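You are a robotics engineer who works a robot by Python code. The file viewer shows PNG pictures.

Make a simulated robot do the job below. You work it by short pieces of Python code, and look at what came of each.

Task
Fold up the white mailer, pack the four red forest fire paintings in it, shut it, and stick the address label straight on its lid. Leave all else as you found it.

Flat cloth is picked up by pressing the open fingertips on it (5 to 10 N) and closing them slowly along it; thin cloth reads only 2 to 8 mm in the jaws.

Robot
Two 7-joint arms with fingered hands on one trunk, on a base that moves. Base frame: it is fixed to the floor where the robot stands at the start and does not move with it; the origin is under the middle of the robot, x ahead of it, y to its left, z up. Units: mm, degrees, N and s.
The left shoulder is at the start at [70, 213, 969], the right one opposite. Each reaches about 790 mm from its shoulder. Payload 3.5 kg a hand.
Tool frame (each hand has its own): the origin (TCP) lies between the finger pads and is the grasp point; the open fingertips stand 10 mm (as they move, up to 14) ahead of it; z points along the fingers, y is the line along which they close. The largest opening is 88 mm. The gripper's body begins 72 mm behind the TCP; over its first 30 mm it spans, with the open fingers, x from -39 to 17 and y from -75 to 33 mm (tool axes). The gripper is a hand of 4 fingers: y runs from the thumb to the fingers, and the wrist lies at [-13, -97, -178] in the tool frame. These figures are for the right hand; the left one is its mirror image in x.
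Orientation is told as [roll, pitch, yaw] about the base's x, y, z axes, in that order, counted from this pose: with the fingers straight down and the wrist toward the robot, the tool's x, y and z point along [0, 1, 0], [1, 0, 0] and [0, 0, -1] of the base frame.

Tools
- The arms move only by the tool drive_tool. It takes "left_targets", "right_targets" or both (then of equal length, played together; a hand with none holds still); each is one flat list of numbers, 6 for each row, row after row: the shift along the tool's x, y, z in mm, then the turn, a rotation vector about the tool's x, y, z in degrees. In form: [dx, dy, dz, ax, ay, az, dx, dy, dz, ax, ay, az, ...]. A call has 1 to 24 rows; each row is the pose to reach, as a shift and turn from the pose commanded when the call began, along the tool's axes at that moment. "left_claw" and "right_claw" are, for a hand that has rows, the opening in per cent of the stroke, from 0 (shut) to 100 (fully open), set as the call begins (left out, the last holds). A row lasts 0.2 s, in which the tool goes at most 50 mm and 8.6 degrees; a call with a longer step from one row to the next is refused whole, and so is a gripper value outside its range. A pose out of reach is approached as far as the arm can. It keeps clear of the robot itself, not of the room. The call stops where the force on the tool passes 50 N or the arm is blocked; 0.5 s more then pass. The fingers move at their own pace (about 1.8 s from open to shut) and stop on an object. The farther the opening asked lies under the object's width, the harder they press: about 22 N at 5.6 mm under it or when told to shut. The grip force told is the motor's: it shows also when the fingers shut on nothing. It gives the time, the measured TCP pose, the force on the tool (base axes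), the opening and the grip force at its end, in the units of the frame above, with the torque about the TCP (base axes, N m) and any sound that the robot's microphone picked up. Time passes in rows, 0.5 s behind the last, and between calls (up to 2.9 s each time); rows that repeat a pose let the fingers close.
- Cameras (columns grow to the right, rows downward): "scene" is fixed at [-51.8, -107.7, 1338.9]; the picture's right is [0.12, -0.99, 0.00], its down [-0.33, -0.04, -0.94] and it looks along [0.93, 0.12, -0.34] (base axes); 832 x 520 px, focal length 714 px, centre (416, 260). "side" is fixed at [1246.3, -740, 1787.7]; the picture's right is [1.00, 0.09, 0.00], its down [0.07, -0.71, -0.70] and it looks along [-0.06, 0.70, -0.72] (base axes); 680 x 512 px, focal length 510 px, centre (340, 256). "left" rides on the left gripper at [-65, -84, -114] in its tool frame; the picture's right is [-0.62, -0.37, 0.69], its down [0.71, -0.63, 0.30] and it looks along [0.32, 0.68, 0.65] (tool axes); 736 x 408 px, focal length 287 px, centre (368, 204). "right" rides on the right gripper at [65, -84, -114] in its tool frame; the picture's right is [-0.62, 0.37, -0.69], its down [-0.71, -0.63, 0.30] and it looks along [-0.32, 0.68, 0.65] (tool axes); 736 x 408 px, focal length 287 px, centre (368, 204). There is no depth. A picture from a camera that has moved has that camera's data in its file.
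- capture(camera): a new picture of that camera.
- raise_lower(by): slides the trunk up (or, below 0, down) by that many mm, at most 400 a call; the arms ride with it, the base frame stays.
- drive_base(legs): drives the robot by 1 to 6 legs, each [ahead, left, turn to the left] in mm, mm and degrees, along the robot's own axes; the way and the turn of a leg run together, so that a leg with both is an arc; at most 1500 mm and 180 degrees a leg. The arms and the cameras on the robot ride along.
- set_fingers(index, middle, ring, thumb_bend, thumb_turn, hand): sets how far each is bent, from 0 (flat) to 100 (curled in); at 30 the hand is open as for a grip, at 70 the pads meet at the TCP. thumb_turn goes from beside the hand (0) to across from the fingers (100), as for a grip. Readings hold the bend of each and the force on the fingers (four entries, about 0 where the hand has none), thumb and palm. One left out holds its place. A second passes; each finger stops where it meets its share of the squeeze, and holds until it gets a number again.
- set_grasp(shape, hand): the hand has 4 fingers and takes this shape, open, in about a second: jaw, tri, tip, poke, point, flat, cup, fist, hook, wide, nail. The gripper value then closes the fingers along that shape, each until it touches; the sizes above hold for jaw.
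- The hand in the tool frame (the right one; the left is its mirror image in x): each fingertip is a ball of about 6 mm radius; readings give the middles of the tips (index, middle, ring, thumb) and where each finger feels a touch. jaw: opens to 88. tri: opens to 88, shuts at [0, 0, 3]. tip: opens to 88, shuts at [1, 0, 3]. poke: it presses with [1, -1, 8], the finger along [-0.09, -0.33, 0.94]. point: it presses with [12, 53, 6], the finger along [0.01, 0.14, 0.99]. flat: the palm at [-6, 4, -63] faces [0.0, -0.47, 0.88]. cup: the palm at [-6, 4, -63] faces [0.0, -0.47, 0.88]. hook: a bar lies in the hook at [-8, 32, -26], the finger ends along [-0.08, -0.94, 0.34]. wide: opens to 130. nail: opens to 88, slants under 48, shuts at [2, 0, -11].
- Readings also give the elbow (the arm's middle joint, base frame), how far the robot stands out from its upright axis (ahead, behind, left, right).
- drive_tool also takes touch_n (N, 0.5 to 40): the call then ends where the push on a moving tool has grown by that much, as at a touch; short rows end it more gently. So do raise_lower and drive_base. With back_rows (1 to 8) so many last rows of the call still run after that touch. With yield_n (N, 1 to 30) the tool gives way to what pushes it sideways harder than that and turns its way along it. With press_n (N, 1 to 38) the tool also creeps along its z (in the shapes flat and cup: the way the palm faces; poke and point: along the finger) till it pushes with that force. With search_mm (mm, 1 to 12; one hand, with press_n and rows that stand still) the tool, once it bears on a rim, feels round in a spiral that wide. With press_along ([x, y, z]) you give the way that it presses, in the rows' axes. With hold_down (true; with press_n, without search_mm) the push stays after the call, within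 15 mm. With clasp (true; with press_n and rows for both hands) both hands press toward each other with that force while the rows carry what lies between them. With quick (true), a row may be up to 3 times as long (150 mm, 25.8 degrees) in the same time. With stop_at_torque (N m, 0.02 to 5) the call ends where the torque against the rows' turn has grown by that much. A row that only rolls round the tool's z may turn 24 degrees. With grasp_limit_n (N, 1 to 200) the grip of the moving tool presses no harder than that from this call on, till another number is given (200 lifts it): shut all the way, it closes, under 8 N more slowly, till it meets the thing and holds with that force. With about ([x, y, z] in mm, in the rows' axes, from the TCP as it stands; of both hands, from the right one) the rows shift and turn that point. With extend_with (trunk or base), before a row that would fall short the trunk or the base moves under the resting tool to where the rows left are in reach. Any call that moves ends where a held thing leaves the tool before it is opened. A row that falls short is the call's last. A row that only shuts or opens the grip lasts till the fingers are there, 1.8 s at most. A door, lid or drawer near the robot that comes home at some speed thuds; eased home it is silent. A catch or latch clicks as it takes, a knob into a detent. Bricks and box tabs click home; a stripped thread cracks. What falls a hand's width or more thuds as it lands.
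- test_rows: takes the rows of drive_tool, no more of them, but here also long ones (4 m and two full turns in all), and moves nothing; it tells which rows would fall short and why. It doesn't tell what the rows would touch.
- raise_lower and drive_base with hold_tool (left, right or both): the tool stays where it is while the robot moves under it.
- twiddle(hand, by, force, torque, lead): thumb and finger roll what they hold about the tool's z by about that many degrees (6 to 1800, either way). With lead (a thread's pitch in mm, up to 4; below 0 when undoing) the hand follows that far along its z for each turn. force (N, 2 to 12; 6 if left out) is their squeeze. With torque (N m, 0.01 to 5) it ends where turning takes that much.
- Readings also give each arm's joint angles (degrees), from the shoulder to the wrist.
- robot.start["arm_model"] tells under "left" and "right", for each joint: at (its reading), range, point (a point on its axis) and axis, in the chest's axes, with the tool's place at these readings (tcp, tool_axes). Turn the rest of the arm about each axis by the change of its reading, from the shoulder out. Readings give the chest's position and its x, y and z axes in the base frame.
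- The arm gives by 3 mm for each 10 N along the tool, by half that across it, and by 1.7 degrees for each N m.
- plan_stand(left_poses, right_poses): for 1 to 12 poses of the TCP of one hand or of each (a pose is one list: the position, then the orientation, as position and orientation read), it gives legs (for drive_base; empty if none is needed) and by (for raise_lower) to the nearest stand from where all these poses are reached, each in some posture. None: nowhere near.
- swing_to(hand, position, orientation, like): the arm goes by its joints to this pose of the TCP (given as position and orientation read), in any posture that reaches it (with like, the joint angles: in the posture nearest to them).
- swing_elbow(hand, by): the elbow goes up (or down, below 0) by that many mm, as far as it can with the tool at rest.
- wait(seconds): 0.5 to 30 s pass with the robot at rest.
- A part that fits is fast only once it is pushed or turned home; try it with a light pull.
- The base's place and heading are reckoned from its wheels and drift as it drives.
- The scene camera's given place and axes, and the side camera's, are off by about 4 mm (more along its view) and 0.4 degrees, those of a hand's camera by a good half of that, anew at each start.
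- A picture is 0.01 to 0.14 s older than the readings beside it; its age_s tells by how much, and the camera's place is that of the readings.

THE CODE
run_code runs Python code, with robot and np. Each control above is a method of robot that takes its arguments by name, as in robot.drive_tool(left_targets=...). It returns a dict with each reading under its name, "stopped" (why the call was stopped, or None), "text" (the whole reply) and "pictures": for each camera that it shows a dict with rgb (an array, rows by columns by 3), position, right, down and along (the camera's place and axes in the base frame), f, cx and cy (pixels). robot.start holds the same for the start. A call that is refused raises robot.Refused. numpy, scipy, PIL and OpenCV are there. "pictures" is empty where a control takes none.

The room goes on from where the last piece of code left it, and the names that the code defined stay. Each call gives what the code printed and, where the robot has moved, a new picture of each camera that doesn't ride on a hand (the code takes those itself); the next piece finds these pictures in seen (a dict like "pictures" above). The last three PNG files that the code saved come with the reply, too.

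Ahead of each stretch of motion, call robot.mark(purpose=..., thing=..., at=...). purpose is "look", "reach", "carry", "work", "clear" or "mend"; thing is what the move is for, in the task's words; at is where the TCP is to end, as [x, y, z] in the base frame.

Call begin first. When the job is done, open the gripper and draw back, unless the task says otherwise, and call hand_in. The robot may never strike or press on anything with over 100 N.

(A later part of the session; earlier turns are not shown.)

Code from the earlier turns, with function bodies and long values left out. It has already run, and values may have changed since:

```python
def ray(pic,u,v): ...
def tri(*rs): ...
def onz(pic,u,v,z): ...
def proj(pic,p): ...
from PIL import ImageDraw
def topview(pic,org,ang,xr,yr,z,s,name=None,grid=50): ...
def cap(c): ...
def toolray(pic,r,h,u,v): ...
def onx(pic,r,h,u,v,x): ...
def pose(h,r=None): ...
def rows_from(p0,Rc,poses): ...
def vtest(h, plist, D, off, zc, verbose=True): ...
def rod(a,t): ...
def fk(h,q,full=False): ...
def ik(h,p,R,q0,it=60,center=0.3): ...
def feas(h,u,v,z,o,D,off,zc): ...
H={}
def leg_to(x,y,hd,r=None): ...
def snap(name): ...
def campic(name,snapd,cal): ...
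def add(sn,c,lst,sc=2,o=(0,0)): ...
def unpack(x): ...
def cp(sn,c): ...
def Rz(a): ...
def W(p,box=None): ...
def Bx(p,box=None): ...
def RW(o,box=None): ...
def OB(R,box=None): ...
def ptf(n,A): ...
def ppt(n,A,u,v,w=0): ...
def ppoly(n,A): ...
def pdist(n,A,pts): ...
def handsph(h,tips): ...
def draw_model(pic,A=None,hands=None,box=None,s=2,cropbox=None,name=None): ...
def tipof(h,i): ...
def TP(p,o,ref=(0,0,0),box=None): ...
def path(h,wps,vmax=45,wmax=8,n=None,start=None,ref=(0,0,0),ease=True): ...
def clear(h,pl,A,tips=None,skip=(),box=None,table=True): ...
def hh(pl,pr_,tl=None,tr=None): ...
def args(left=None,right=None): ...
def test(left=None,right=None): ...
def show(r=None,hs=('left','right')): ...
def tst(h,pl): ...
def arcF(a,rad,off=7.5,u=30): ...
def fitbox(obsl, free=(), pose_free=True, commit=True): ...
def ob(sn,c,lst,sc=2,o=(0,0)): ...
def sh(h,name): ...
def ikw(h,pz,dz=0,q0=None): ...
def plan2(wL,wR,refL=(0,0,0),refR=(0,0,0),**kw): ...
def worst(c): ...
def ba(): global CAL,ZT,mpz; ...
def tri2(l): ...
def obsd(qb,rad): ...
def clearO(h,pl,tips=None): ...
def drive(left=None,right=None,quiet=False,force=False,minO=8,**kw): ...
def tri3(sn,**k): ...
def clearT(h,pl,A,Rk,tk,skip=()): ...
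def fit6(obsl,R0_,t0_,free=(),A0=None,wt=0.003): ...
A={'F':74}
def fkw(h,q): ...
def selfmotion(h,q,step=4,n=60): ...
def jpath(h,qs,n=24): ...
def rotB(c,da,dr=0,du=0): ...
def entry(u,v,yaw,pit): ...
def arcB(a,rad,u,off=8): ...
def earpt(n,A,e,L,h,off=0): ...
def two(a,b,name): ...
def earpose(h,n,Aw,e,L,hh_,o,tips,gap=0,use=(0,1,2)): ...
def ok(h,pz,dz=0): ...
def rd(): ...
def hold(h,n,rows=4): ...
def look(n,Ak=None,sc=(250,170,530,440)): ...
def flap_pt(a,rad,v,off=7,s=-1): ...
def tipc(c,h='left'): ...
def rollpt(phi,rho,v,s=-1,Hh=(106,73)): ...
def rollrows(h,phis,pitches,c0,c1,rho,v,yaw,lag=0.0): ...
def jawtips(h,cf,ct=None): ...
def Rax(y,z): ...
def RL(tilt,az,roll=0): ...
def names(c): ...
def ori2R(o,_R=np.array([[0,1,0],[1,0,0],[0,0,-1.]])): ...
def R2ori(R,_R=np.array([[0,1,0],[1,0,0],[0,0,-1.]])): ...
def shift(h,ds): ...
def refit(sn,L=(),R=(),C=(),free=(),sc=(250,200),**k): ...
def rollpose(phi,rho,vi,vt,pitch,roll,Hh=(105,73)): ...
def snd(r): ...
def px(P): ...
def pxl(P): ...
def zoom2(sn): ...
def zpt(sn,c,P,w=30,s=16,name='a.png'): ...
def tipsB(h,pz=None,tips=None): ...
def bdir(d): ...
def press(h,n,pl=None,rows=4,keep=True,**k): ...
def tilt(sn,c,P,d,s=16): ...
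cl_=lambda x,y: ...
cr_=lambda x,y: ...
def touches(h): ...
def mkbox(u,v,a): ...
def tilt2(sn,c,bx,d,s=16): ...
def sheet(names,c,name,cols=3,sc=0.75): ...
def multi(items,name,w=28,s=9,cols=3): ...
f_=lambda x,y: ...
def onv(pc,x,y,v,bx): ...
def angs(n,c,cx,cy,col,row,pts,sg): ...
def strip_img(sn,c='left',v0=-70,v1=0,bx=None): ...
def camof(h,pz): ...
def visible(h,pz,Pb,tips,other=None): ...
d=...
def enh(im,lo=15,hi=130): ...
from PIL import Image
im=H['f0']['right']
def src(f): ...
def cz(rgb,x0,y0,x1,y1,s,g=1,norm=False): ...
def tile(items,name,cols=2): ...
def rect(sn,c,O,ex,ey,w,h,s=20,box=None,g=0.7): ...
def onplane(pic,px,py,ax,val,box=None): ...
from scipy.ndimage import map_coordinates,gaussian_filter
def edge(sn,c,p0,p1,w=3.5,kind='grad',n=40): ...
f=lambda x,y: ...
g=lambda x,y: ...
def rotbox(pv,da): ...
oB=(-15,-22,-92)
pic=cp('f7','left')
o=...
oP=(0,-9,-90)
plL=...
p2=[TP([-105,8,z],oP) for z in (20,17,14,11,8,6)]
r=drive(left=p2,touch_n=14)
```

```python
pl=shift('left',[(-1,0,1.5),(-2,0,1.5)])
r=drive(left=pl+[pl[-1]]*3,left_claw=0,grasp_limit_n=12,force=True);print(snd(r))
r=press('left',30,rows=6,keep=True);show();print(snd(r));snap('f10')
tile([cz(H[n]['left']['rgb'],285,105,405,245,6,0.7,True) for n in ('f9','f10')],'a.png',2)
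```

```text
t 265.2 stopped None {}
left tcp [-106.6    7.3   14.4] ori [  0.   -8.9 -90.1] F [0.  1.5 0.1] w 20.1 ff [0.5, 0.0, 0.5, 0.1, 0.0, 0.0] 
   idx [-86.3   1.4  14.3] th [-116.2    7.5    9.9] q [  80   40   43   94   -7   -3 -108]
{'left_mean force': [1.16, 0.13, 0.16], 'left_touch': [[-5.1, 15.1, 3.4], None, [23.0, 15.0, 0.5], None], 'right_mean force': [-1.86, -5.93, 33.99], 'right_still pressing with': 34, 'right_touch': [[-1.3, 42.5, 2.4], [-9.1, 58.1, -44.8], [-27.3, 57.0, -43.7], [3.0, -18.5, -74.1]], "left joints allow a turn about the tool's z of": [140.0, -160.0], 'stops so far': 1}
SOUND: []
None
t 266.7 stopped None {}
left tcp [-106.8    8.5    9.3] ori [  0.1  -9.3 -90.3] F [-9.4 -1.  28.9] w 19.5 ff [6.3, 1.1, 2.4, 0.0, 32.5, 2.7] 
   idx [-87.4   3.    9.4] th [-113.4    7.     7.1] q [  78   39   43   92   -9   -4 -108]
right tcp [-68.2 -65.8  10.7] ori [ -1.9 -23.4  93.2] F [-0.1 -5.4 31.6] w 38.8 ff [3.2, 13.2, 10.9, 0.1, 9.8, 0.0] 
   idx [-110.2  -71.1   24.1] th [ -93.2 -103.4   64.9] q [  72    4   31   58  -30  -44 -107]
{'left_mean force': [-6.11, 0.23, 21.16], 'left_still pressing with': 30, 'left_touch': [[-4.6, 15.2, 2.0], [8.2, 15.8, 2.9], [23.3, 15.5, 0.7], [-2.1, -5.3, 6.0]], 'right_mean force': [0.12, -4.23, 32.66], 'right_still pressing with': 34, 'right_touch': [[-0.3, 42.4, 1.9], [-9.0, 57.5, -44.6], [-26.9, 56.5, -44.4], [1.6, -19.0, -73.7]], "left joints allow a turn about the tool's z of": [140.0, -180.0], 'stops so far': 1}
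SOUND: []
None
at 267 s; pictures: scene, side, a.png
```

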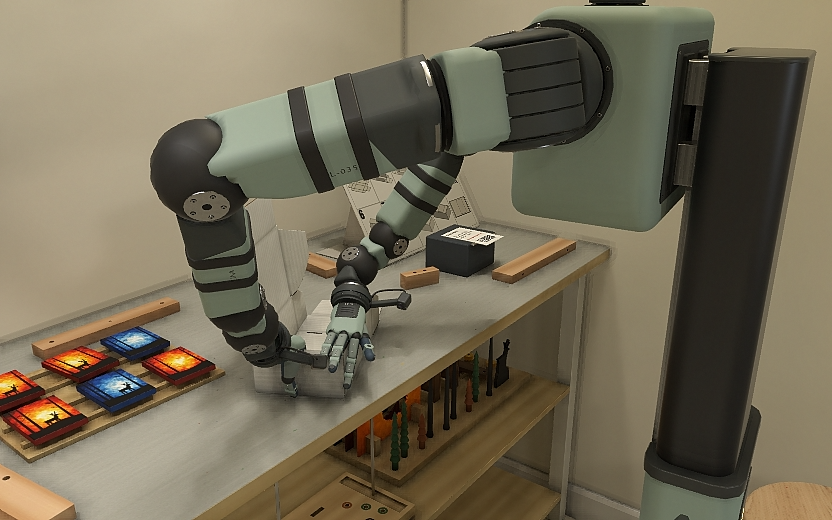

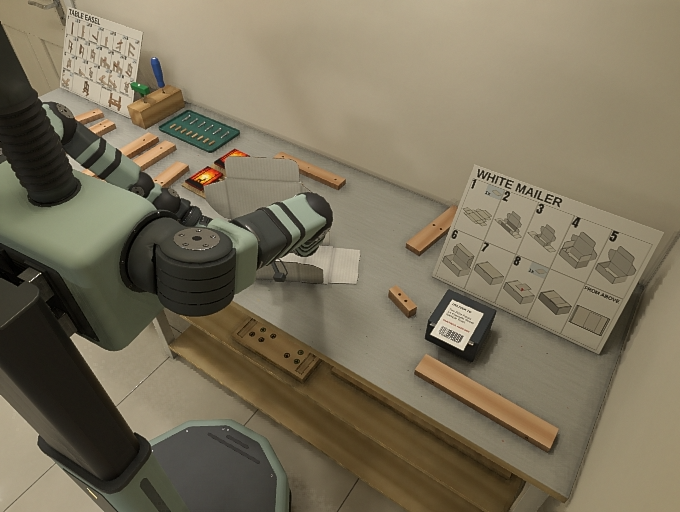

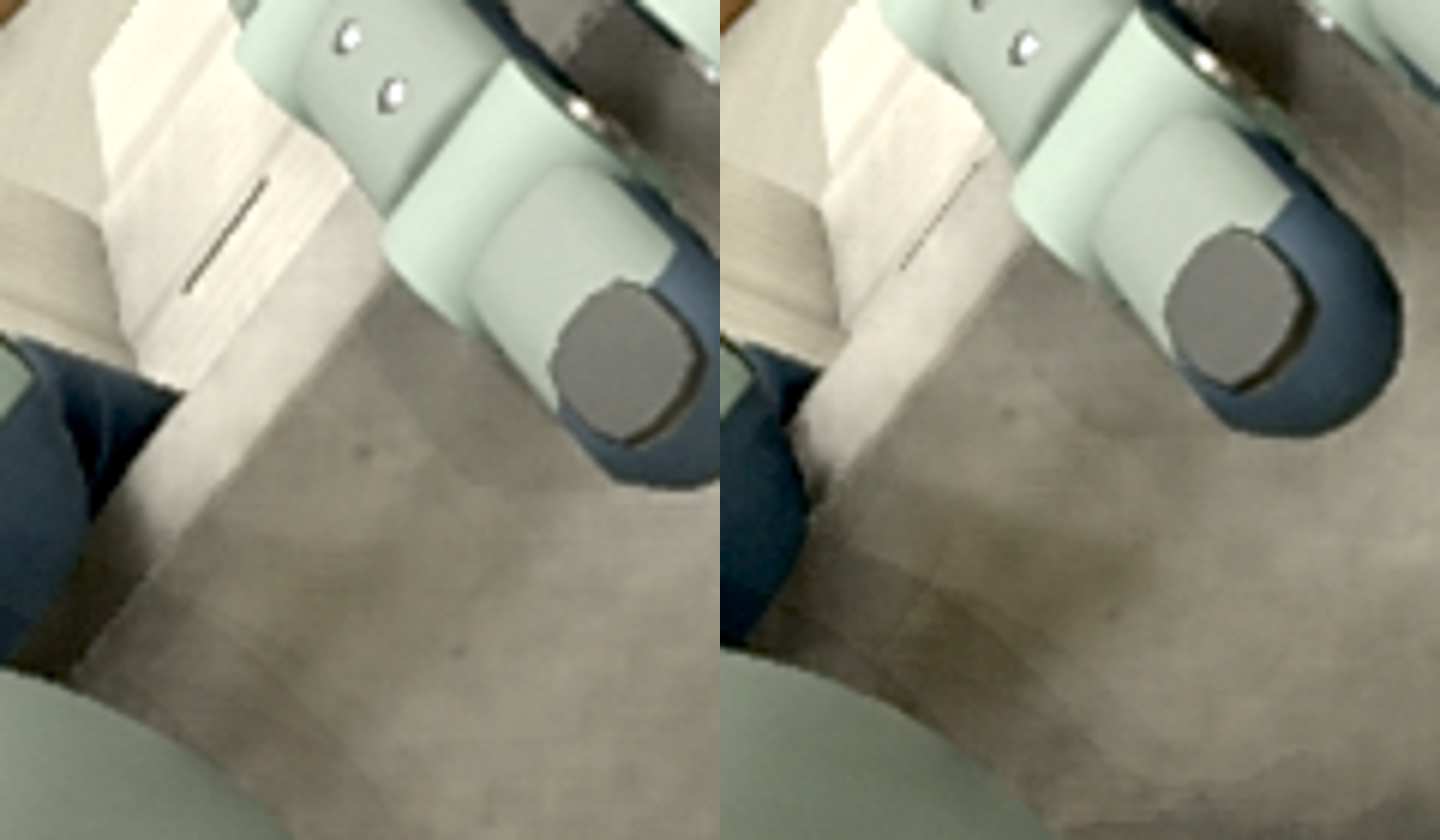

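```python
import matplotlib
def prof(sn,v0,v1):
    cam=cp(sn,'left');us=np.arange(-128,-82,.1);vs=np.linspace(v0,v1,12)
    P=np.stack(np.broadcast_arrays(us[None,:],vs[:,None],72.),-1)
    o=W([0,0,0]);M=np.array([W(e)-o for e in np.eye(3)]);uv=proj(cam,o+P@M)
    g=cam['rgb'].astype(float).mean(2);return us,map_coordinates(g,[uv[...,1]-.5,uv[...,0]-.5],order=3).mean(0),Bx(cam['position'])
im=Image.new('RGB',(1400,1300),'white');d=ImageDraw.Draw(im)
for k,sn in enumerate(['e23','f0','f2','f3','f4','f5','f6','f7','f8','f9','f10']):
    us,p,c=prof(sn,-22,-16);gr=np.gradient(p)
    y0=110*(k+1);d.line([((u+128)*30,y0-(x-p.min())/(p.max()-p.min())*100) for u,x in zip(us,p)],fill='black');d.text((2,y0-100),sn,fill='red')
    from scipy.signal import find_peaks
    pk=find_peaks(np.abs(gr),height=np.abs(gr).max()*.15)[0]
    print(sn,c.round(1),[(round(us[i],1),round(gr[i],1)) for i in pk])
for u in range(-125,-82,5):d.line([((u+128)*30,0),((u+128)*30,1300)],fill=(200,200,255));d.text(((u+128)*30,1285),str(u),fill='blue')
im.save('a.png')
```

```text
Traceback (most recent call last):
  File "code204", line 1, in <module>
    import matplotlib
ModuleNotFoundError: No module named 'matplotlib'
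at 267 s; pictures: none, as the robot has not moved
```

```python
from scipy.signal import find_peaks
def prof(sn,v0,v1):
    cam=cp(sn,'left');us=np.arange(-128,-82,.1);vs=np.linspace(v0,v1,12)
    P=np.stack(np.broadcast_arrays(us[None,:],vs[:,None],72.),-1)
    o=W([0,0,0]);M=np.array([W(e)-o for e in np.eye(3)]);uv=proj(cam,o+P@M)
    g=cam['rgb'].astype(float).mean(2);return us,map_coordinates(g,[uv[...,1]-.5,uv[...,0]-.5],order=3).mean(0),Bx(cam['position'])
im=Image.new('RGB',(1400,1300),'white');d=ImageDraw.Draw(im)
for k,sn in enumerate(['e23','f0','f2','f3','f4','f5','f6','f7','f8','f9','f10']):
    us,p,c=prof(sn,-22,-16);gr=np.gradient(p)
    y0=110*(k+1);d.line([((u+128)*30,y0-(x-p.min())/(p.max()-p.min())*100) for u,x in zip(us,p)],fill='black');d.text((2,y0-100),sn,fill='red')
    pk=find_peaks(np.abs(gr),height=np.abs(gr).max()*.15)[0]
    print(sn,c.round(1),[(round(float(us[i]),1),round(float(gr[i]),1)) for i in pk])
for u in range(-125,-82,5):d.line([((u+128)*30,0),((u+128)*30,1300)],fill=(200,200,255));d.text(((u+128)*30,1285),str(u),fill='blue')
im.save('a.png')
```

```text
e23 [-180.7  -62.4  140.9] [(-99.2, 1.9), (-98.2, 2.6), (-86.7, -9.9)]
f0 [-193.1  -68.3  138.5] [(-107.9, -0.4), (-106.0, 0.9), (-96.6, -0.5), (-92.4, 2.8), (-90.3, 0.7), (-88.6, 1.2), (-86.5, 1.5), (-84.0, -0.5)]
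f2 [-191.4  -68.9  126.2] [(-112.2, 2.3), (-98.6, -9.1), (-95.2, 1.8), (-93.3, 2.0), (-91.4, 1.4), (-89.3, 1.8), (-87.0, 1.8), (-83.3, 1.9)]
f3 [-191.2  -68.   126. ] [(-111.7, 2.8), (-99.1, -9.7), (-97.7, 2.0), (-96.7, 2.0), (-95.1, 1.5), (-93.0, 1.9), (-89.1, 1.6), (-86.7, 1.6)]
f4 [-195.7  -69.   130.9] [(-112.0, 2.0), (-99.6, -8.8), (-98.2, 2.2), (-96.7, 1.6), (-94.3, 1.4), (-92.5, 1.6), (-89.8, 1.8)]
f5 [-190.3  -68.2  149.1] [(-110.9, 2.7), (-99.6, -11.9), (-95.5, 2.9), (-85.5, 2.1)]
f6 [-252.2   65.9  133.8] [(-112.9, 1.9), (-98.0, -4.7)]
f7 [-251.9   50.1  133.7] [(-112.2, 2.2), (-98.1, -5.3)]
f8 [-207.7  -60.1  126.5] [(-111.1, 4.4), (-98.5, -2.8), (-95.8, 1.3), (-92.8, 1.4), (-90.6, 0.7)]
f9 [-206.6  -55.7  116.4] [(-111.6, 3.6), (-98.5, 2.2), (-86.6, -8.4), (-84.9, 7.5)]
f10 [-210.7  -56.2  110.5] [(-114.8, 1.2), (-113.2, 2.6), (-99.5, -1.4), (-98.1, 0.9), (-95.5, 1.1)]
at 267 s; pictures: a.png
```

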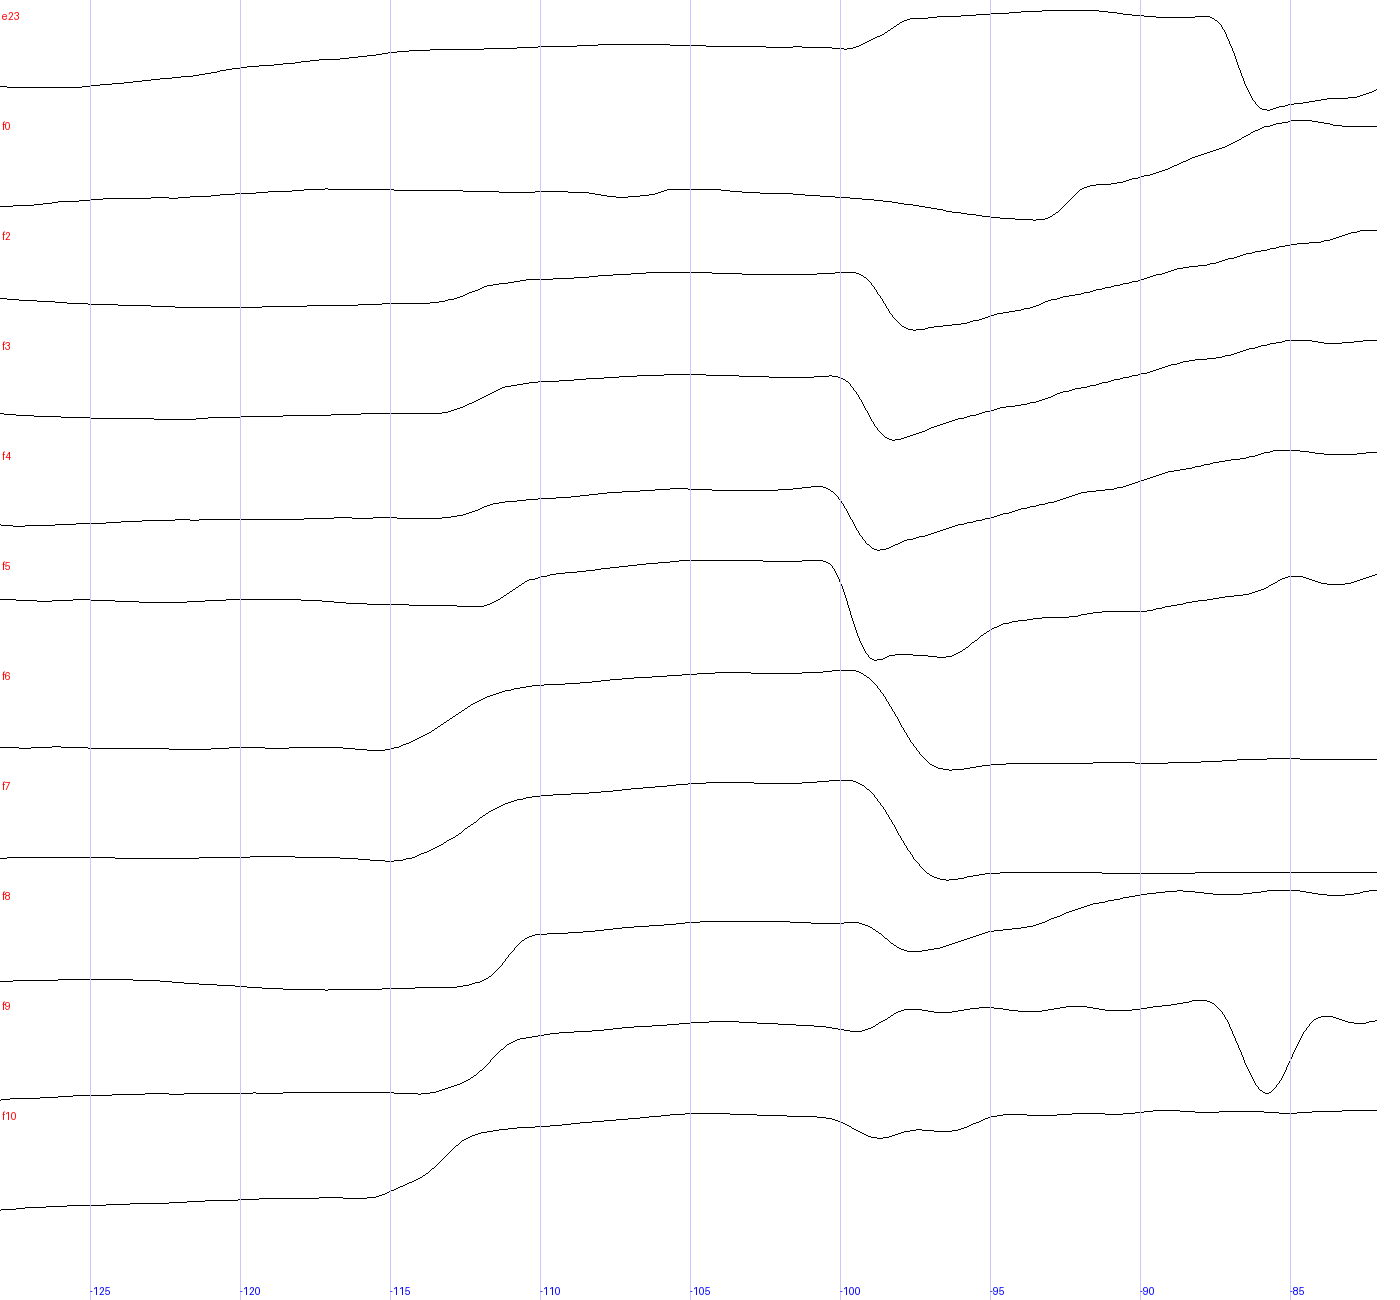

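```python
robot.mark(purpose='work',thing='white mailer: push the left inner wall home',at=[round(float(x)) for x in W([-107,8,11])])
pl=shift('left',[(-1,0,3),(-2,0,6),(-3,0,7)])
r=drive(left=pl+[pl[-1]]*3,left_claw=0,grasp_limit_n=200,force=True);print(snd(r));show(hs=('right',));print(r['left_fingertips']);snap('f11')
us,p,c=prof('f11',-22,-16);gr=np.gradient(p);pk=find_peaks(np.abs(gr),height=np.abs(gr).max()*.15)[0];print(c.round(1),[(round(float(us[i]),1),round(float(gr[i]),1)) for i in pk])
```

```text
t 268.0 stopped None {}
left tcp [-108.1    9.1    8.5] ori [  0.   -9.2 -90.3] F [ 1.  -0.8 12.9] w 18.6 ff [11.7, 3.7, 3.2, 0.1, 21.7, 4.3] 
   idx [-90.1   3.4   8.8] th [-112.7    9.6    6.6] q [  79   40   42   92   -9   -4 -108]
{'left_mean force': [0.94, -0.36, 12.64], 'left_touch': [[-5.4, 15.1, 2.9], [9.2, 15.9, 2.6], [24.3, 16.4, 0.7], [-1.0, -1.8, 1.7]], 'right_mean force': [-2.06, -5.16, 33.68], 'right_still pressing with': 34, 'right_touch': [[-1.2, 42.9, 2.2], [-8.7, 59.1, -45.2], [-26.9, 57.3, -44.2], [3.4, -19.2, -74.4]], "left joints allow a turn about the tool's z of": [140.0, -170.0], 'stops so far': 1}
SOUND: []
None
t 268.0 stopped None {}
right tcp [-68.2 -65.4  10.7] ori [ -2.1 -23.4  93.7] F [-1.1 -5.8 33.8] w 39.2 ff [2.5, 12.7, 10.2, 0.0, 26.7, 0.1] 
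   idx [-110.2  -71.    24.1] th [ -92.9 -103.4   64.8] q [  72    4   31   58  -30  -45 -107]
{'left_mean force': [0.94, -0.36, 12.64], 'left_touch': [[-5.4, 15.1, 2.9], [9.2, 15.9, 2.6], [24.3, 16.4, 0.7], [-1.0, -1.8, 1.7]], 'right_mean force': [-2.06, -5.16, 33.68], 'right_still pressing with': 34, 'right_touch': [[-1.2, 42.9, 2.2], [-8.7, 59.1, -45.2], [-26.9, 57.3, -44.2], [3.4, -19.2, -74.4]], "left joints allow a turn about the tool's z of": [140.0, -170.0], 'stops so far': 1}
[[-5.6, 17.8, 2.5], [8.9, 19.0, 2.3], [23.4, 19.9, -0.2], [0.5, -4.9, 1.1]]
[-211.3  -56.   111.1] [(-113.9, 1.2), (-112.1, 2.8), (-110.3, 0.5), (-98.3, -1.7), (-96.8, 1.1), (-94.3, 1.1)]
at 268 s; pictures: scene, side
```

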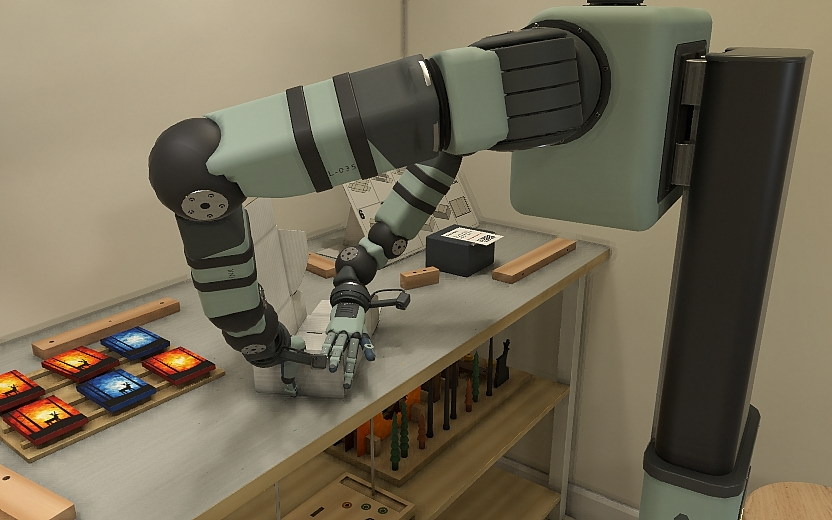

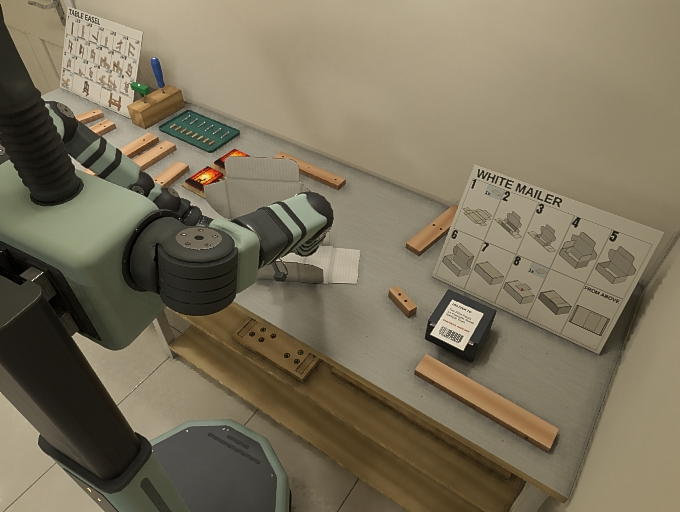

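```python
r=press('right',13,rows=6,keep=True);show();print(snd(r));print(r['left_fingertips']);snap('f12')
def strip(sn):
    us,p,c=prof(sn,-22,-16);gr=np.gradient(p);pk=find_peaks(np.abs(gr),height=np.abs(gr).max()*.15)[0];print('cot %.2f'%((-105-c[0])/(c[2]-72)),[(round(float(us[i]),1),round(float(gr[i]),1)) for i in pk])
strip('f12')
```

```text
t 269.4 stopped None {}
left tcp [-108.4    9.4    8.4] ori [  0.   -9.1 -90.4] F [ 0.5 -1.8 14.3] w 18.0 ff [11.9, 2.9, 2.2, 0.0, 20.1, 6.5] 
   idx [-90.4   3.6   8.7] th [-112.4    8.1    6.3] q [  79   40   42   93   -9   -3 -108]
right tcp [-67.2 -66.1  11. ] ori [ -1.1 -22.9  92.6] F [-3.2 -2.7 12.4] w 39.2 ff [2.8, 7.6, 6.6, 0.0, 2.0, 0.1] 
   idx [-108.3  -71.1   24.1] th [ -94.1 -103.    66.2] q [  74    5   31   60  -29  -43 -107]
{'left_mean force': [-0.2, -1.81, 14.0], 'left_touch': [[-6.6, 15.4, 4.6], [9.1, 14.7, 1.9], [23.3, 14.6, -1.0], [-1.2, -1.2, 1.8]], 'right_mean force': [-2.35, -3.3, 17.38], 'right_still pressing with': 13, 'right_touch': [[-1.3, 42.2, 3.0], [-9.1, 57.9, -43.3], [-27.1, 57.3, -42.9], [2.1, -19.7, -71.5]], "right joints allow a turn about the tool's z of": [200.0, -90.0], 'stops so far': 1}
SOUND: []
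None
[[-5.6, 17.8, 2.5], [8.5, 18.6, 1.8], [23.2, 19.0, 0.0], [-1.3, -4.3, 1.4]]
cot 2.72 [(-113.7, 1.2), (-112.0, 2.3), (-96.1, -0.5), (-94.3, 1.1)]
at 269 s; pictures: scene, side
```

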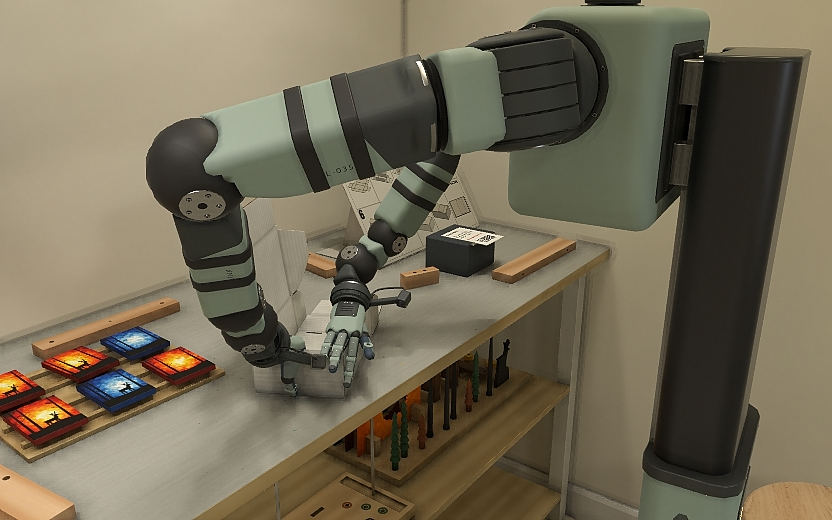

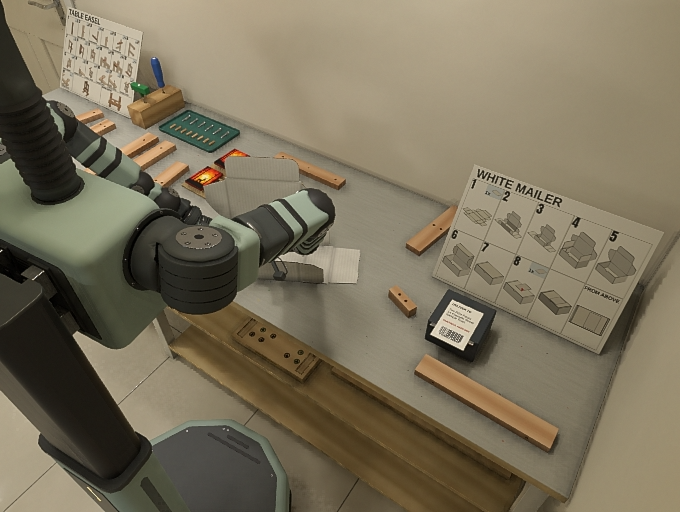

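```python
pl=shift('left',[(0,0,2.5),(0,0,5),(0,0,6)])
r=drive(left=pl+[pl[-1]]*3,force=True);print(snd(r));show(hs=('right',));print(r['left_fingertips'],r['left_gripper_force']);snap('f13');strip('f13')
```

```text
t 270.9 stopped None {}
left tcp [-109.7    8.5    9.7] ori [  0.1  -8.7 -90.2] F [ 2.5 -0.7  4. ] w 17.0 ff [10.5, 2.1, 1.5, 0.0, 15.7, 5.6] 
   idx [-92.5   2.7   9.4] th [-113.8    7.2    7.6] q [  80   40   42   94   -8   -3 -108]
{'left_mean force': [1.82, -0.38, 4.55], 'left_touch': [[-5.4, 13.6, 2.5], [9.5, 14.4, 0.6], [23.3, 13.5, -0.8], [-1.0, 0.0, 0.8]], 'right_mean force': [-2.33, -2.87, 14.08], 'right_still pressing with': 13, 'right_touch': [[-0.4, 42.7, 3.3], [-9.5, 56.6, -42.9], [-27.4, 55.8, -43.6], [1.0, -20.6, -71.9]], "left joints allow a turn about the tool's z of": [140.0, -170.0], 'stops so far': 1}
SOUND: []
None
t 270.9 stopped None {}
right tcp [-67.1 -65.7  11.2] ori [ -0.9 -23.1  92.7] F [-1.9 -3.6 13. ] w 39.0 ff [3.3, 7.4, 6.4, 0.1, 1.0, 0.0] 
   idx [-108.   -71.6   24.6] th [ -93.7 -102.5   66.7] q [  74    5   31   60  -29  -43 -107]
{'left_mean force': [1.82, -0.38, 4.55], 'left_touch': [[-5.4, 13.6, 2.5], [9.5, 14.4, 0.6], [23.3, 13.5, -0.8], [-1.0, 0.0, 0.8]], 'right_mean force': [-2.33, -2.87, 14.08], 'right_still pressing with': 13, 'right_touch': [[-0.4, 42.7, 3.3], [-9.5, 56.6, -42.9], [-27.4, 55.8, -43.6], [1.0, -20.6, -71.9]], "left joints allow a turn about the tool's z of": [140.0, -170.0], 'stops so far': 1}
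[[-5.8, 17.0, 2.9], [9.2, 19.2, 1.7], [22.5, 17.7, 0.6], [-1.3, -4.3, 1.4]] 21.8
cot 2.67 [(-114.7, 1.2), (-113.0, 2.6), (-97.7, -4.2), (-96.1, 4.3), (-94.6, -0.8), (-93.2, 1.0)]
at 271 s; pictures: scene, side
```

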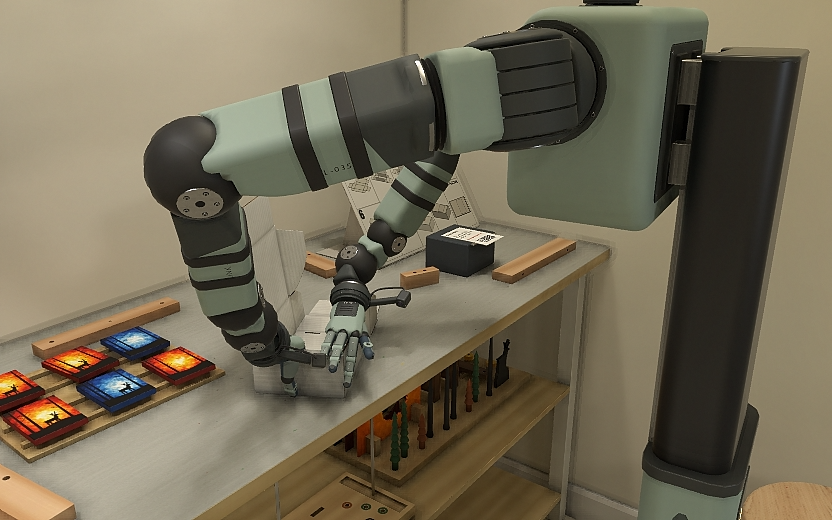

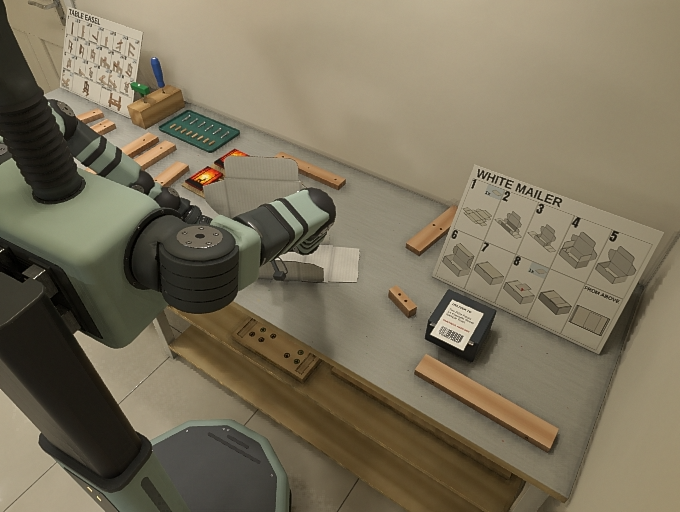

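```python
pl=shift('left',[(0,0,2),(0,0,3.5)])
r=drive(left=pl+[pl[-1]]*5,left_claw=0,force=True);print(snd(r));show(hs=('right',));print(r['left_fingertips'],r['left_gripper_force']);snap('f14');strip('f14')
```

```text
t 273.2 stopped None {}
left tcp [-111.4    8.5   11.6] ori [ -0.1  -8.3 -90.1] F [-1.3  3.3 -0.3] w 12.1 ff [10.6, 1.7, 1.4, 0.0, 16.8, 2.0] 
   idx [-97.3   4.3  10.4] th [-113.8    8.7    9.9] q [  80   40   42   94   -8   -2 -108]
{'left_mean force': [-0.55, 1.72, -0.1], 'left_touch': [[-4.2, 10.6, 2.2], [9.2, 10.5, 0.5], [23.2, 10.7, -1.3], [0.0, 1.4, 1.5]], 'right_mean force': [-1.09, -3.52, 13.73], 'right_still pressing with': 13, 'right_touch': [[-0.5, 42.3, 3.1], [-8.6, 56.6, -42.9], [-26.8, 56.3, -42.3], [2.5, -19.5, -72.4]], "left joints allow a turn about the tool's z of": [140.0, -160.0], 'stops so far': 1}
SOUND: []
None
t 273.2 stopped None {}
right tcp [-67.3 -65.2  12.5] ori [ -1.  -23.   92.6] F [-1.  -4.7 13.8] w 39.0 ff [3.4, 7.5, 7.2, 0.1, 1.6, 0.0] 
   idx [-107.4  -70.9   25.3] th [ -94.1 -102.    67.9] q [  74    5   31   61  -29  -43 -107]
{'left_mean force': [-0.55, 1.72, -0.1], 'left_touch': [[-4.2, 10.6, 2.2], [9.2, 10.5, 0.5], [23.2, 10.7, -1.3], [0.0, 1.4, 1.5]], 'right_mean force': [-1.09, -3.52, 13.73], 'right_still pressing with': 13, 'right_touch': [[-0.5, 42.3, 3.1], [-8.6, 56.6, -42.9], [-26.8, 56.3, -42.3], [2.5, -19.5, -72.4]], "left joints allow a turn about the tool's z of": [140.0, -160.0], 'stops so far': 1}
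[[-4.2, 13.8, 3.2], [8.9, 14.9, 2.1], [22.8, 15.8, -0.7], [0.2, -2.6, 1.3]] 21.8
cot 2.50 [(-111.7, 1.0), (-110.0, 2.3), (-89.9, -6.9), (-88.2, 6.0)]
at 273 s; pictures: scene, side
```

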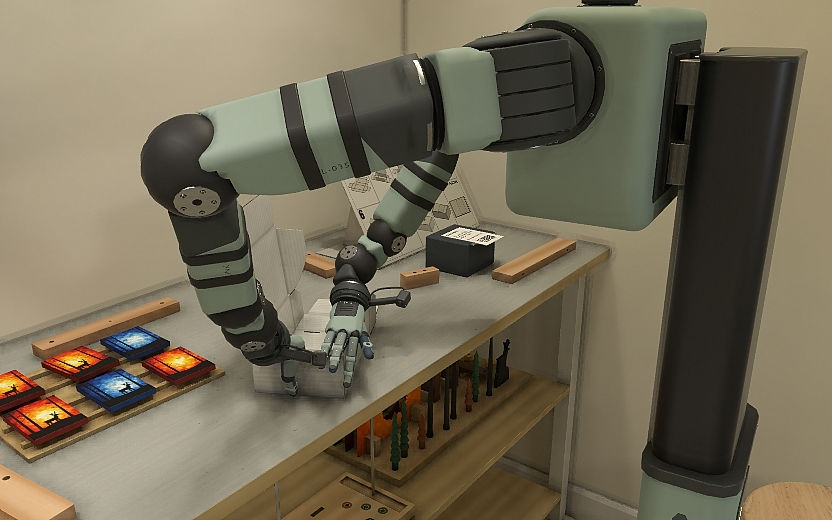

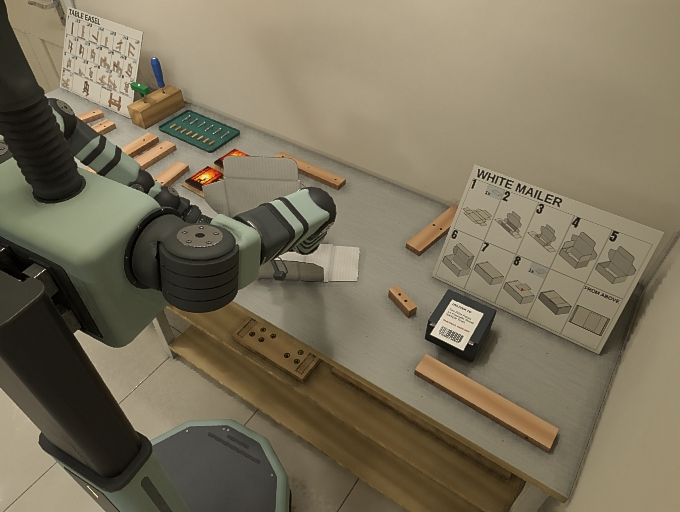

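```python
def darkx(sn,y0,y1,x0,x1):
    g=H[sn]['scene']['rgb'].astype(float).mean(2)[y0:y1,x0:x1];out=[]
    for row in g:
        i=row.argmin();w=np.maximum(np.median(row)-row[max(i-2,0):i+3],0);out.append(x0+(w@np.arange(max(i-2,0),max(i-2,0)+len(w)))/w.sum())
    return np.mean(out)
tile([cz(H[n]['scene']['rgb'],205,180,325,400,3) for n in ('f5','f6','f7','f8','f9','f10','f11','f12','f13','f14')],'a.png',5)
tile([cz(H[n]['side']['rgb'],200,145,370,295,2) for n in ('f5','f6','f7','f8','f9','f10','f11','f12','f13','f14')],'b.png',5)
for n in ('f3','f4','f5','f6','f7','f8','f9','f10','f11','f12','f13','f14'):
    g=H[n]['side']['rgb'].astype(float).mean(2)
    def ey(x0,x1,y0,y1):
        p=g[y0:y1,x0:x1].mean(1);gr=np.abs(np.diff(p));i=gr.argmax();w=gr[max(i-1,0):i+2];return y0+1+(w@np.arange(max(i-1,0),max(i-1,0)+len(w)))/w.sum()
    def dy(x0,x1,y0,y1):
        p=g[y0:y1,x0:x1].mean(1);i=p.argmin();w=np.maximum(np.median(p)-p[i-1:i+2],0);return y0+(w@np.arange(i-1,i+2))/w.sum()
    print(n,'tuck top %.2f'%dy(256,272,150,170),'tuck hinge %.2f'%dy(235,260,172,195),'flap front %.2f'%dy(338,354,274,290))
```

```text
f3 tuck top 156.00 tuck hinge 178.01 flap front 277.00
f4 tuck top 157.00 tuck hinge 178.76 flap front 281.27
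f5 tuck top 157.00 tuck hinge 178.77 flap front 282.26
f6 tuck top 157.00 tuck hinge 178.77 flap front 282.16
f7 tuck top 162.16 tuck hinge 182.87 flap front 282.17
f8 tuck top 157.00 tuck hinge 178.39 flap front 282.19
f9 tuck top 157.00 tuck hinge 178.41 flap front 282.24
f10 tuck top 157.00 tuck hinge 178.59 flap front 283.42
f11 tuck top 157.00 tuck hinge 178.56 flap front 283.36
f12 tuck top 157.00 tuck hinge 178.38 flap front 283.27
f13 tuck top 157.00 tuck hinge 178.16 flap front 282.17
f14 tuck top 156.53 tuck hinge 178.01 flap front 281.00
at 273 s; pictures: a.png, b.png
```

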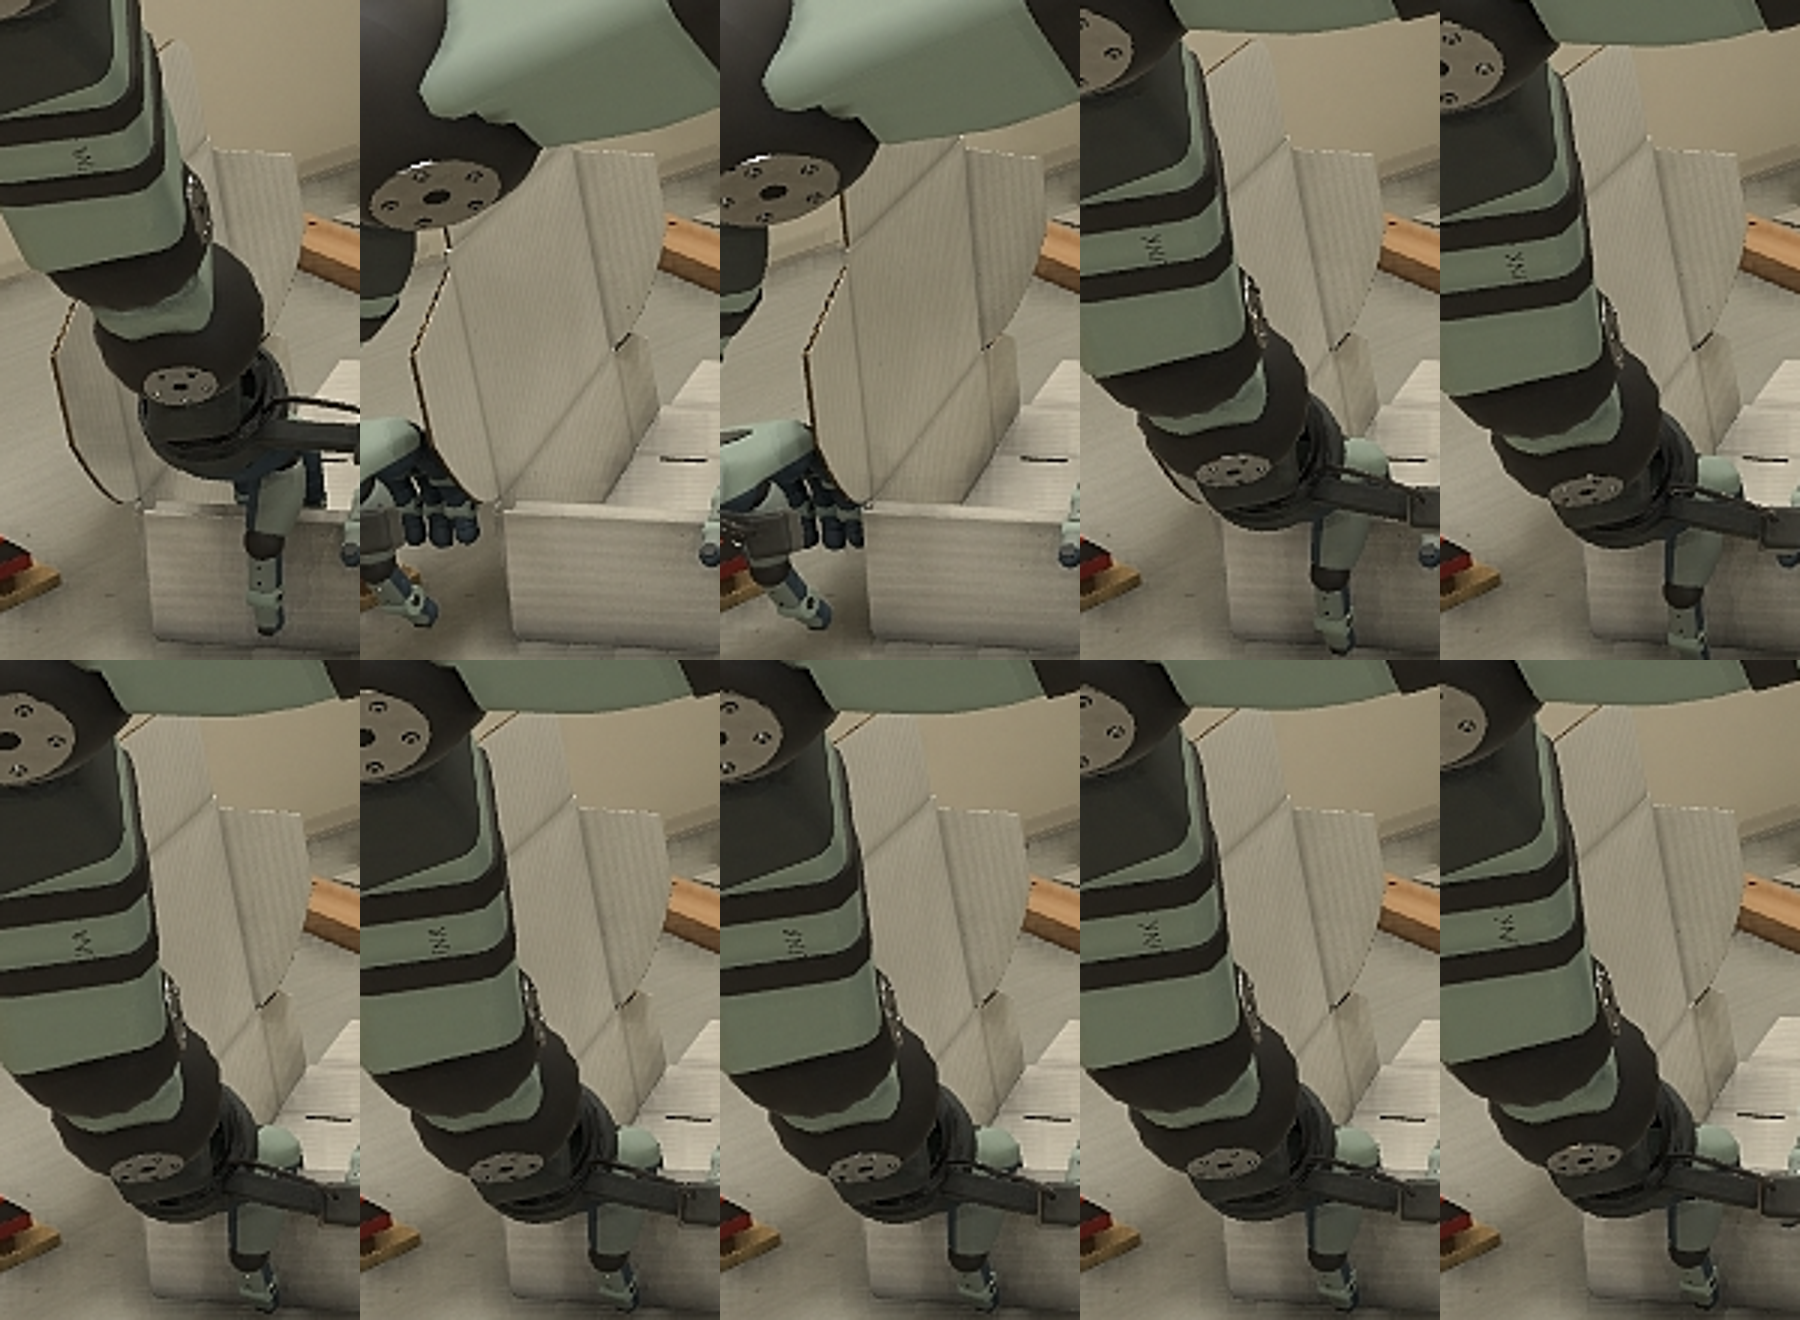

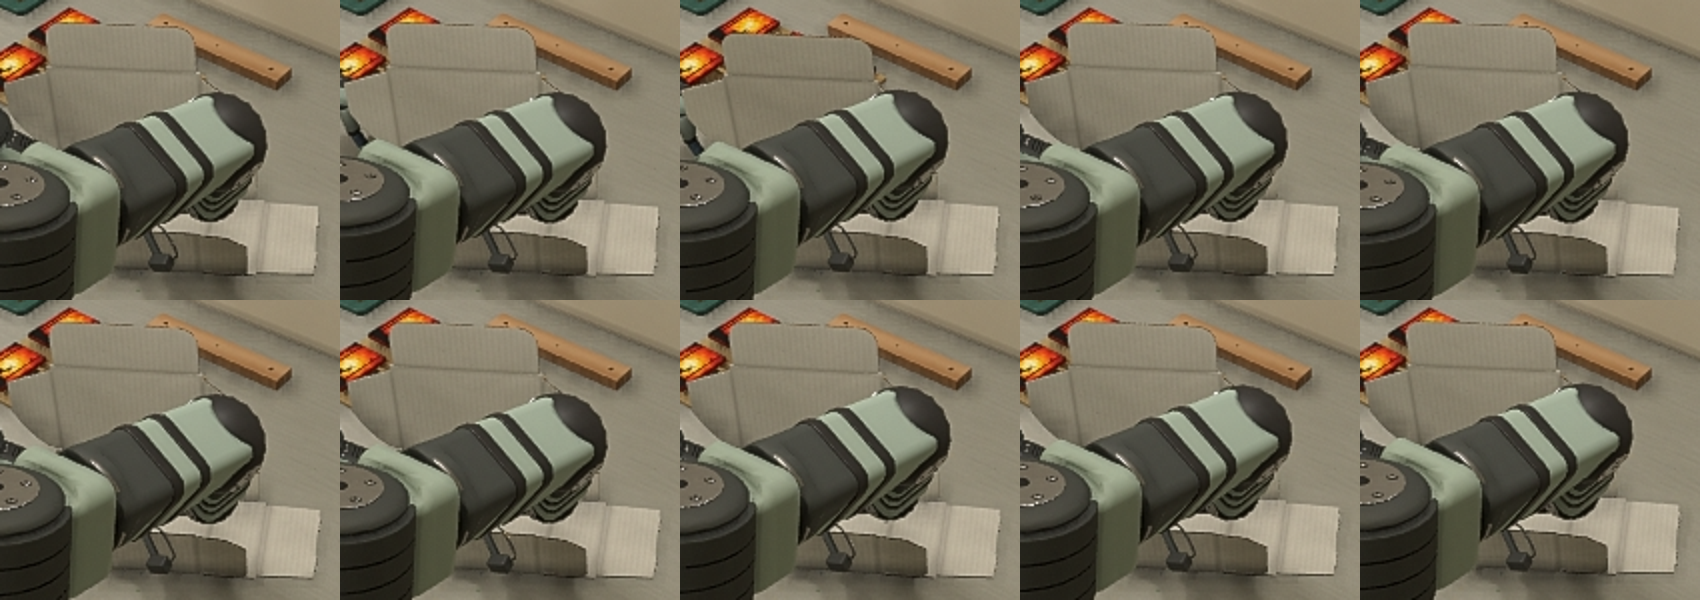

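```python
ns=['d%s'%i for i in ['13a',13,14,'15a',15,'16a',16,17,18,19,20,21,22,23]]+['e0','e1','e2','e3','e4','e5']
sheet(ns,'right','a.png',4,0.55);sheet(ns,'left','b.png',4,0.55)
```

```text
at 273 s; pictures: a.png, b.png
```

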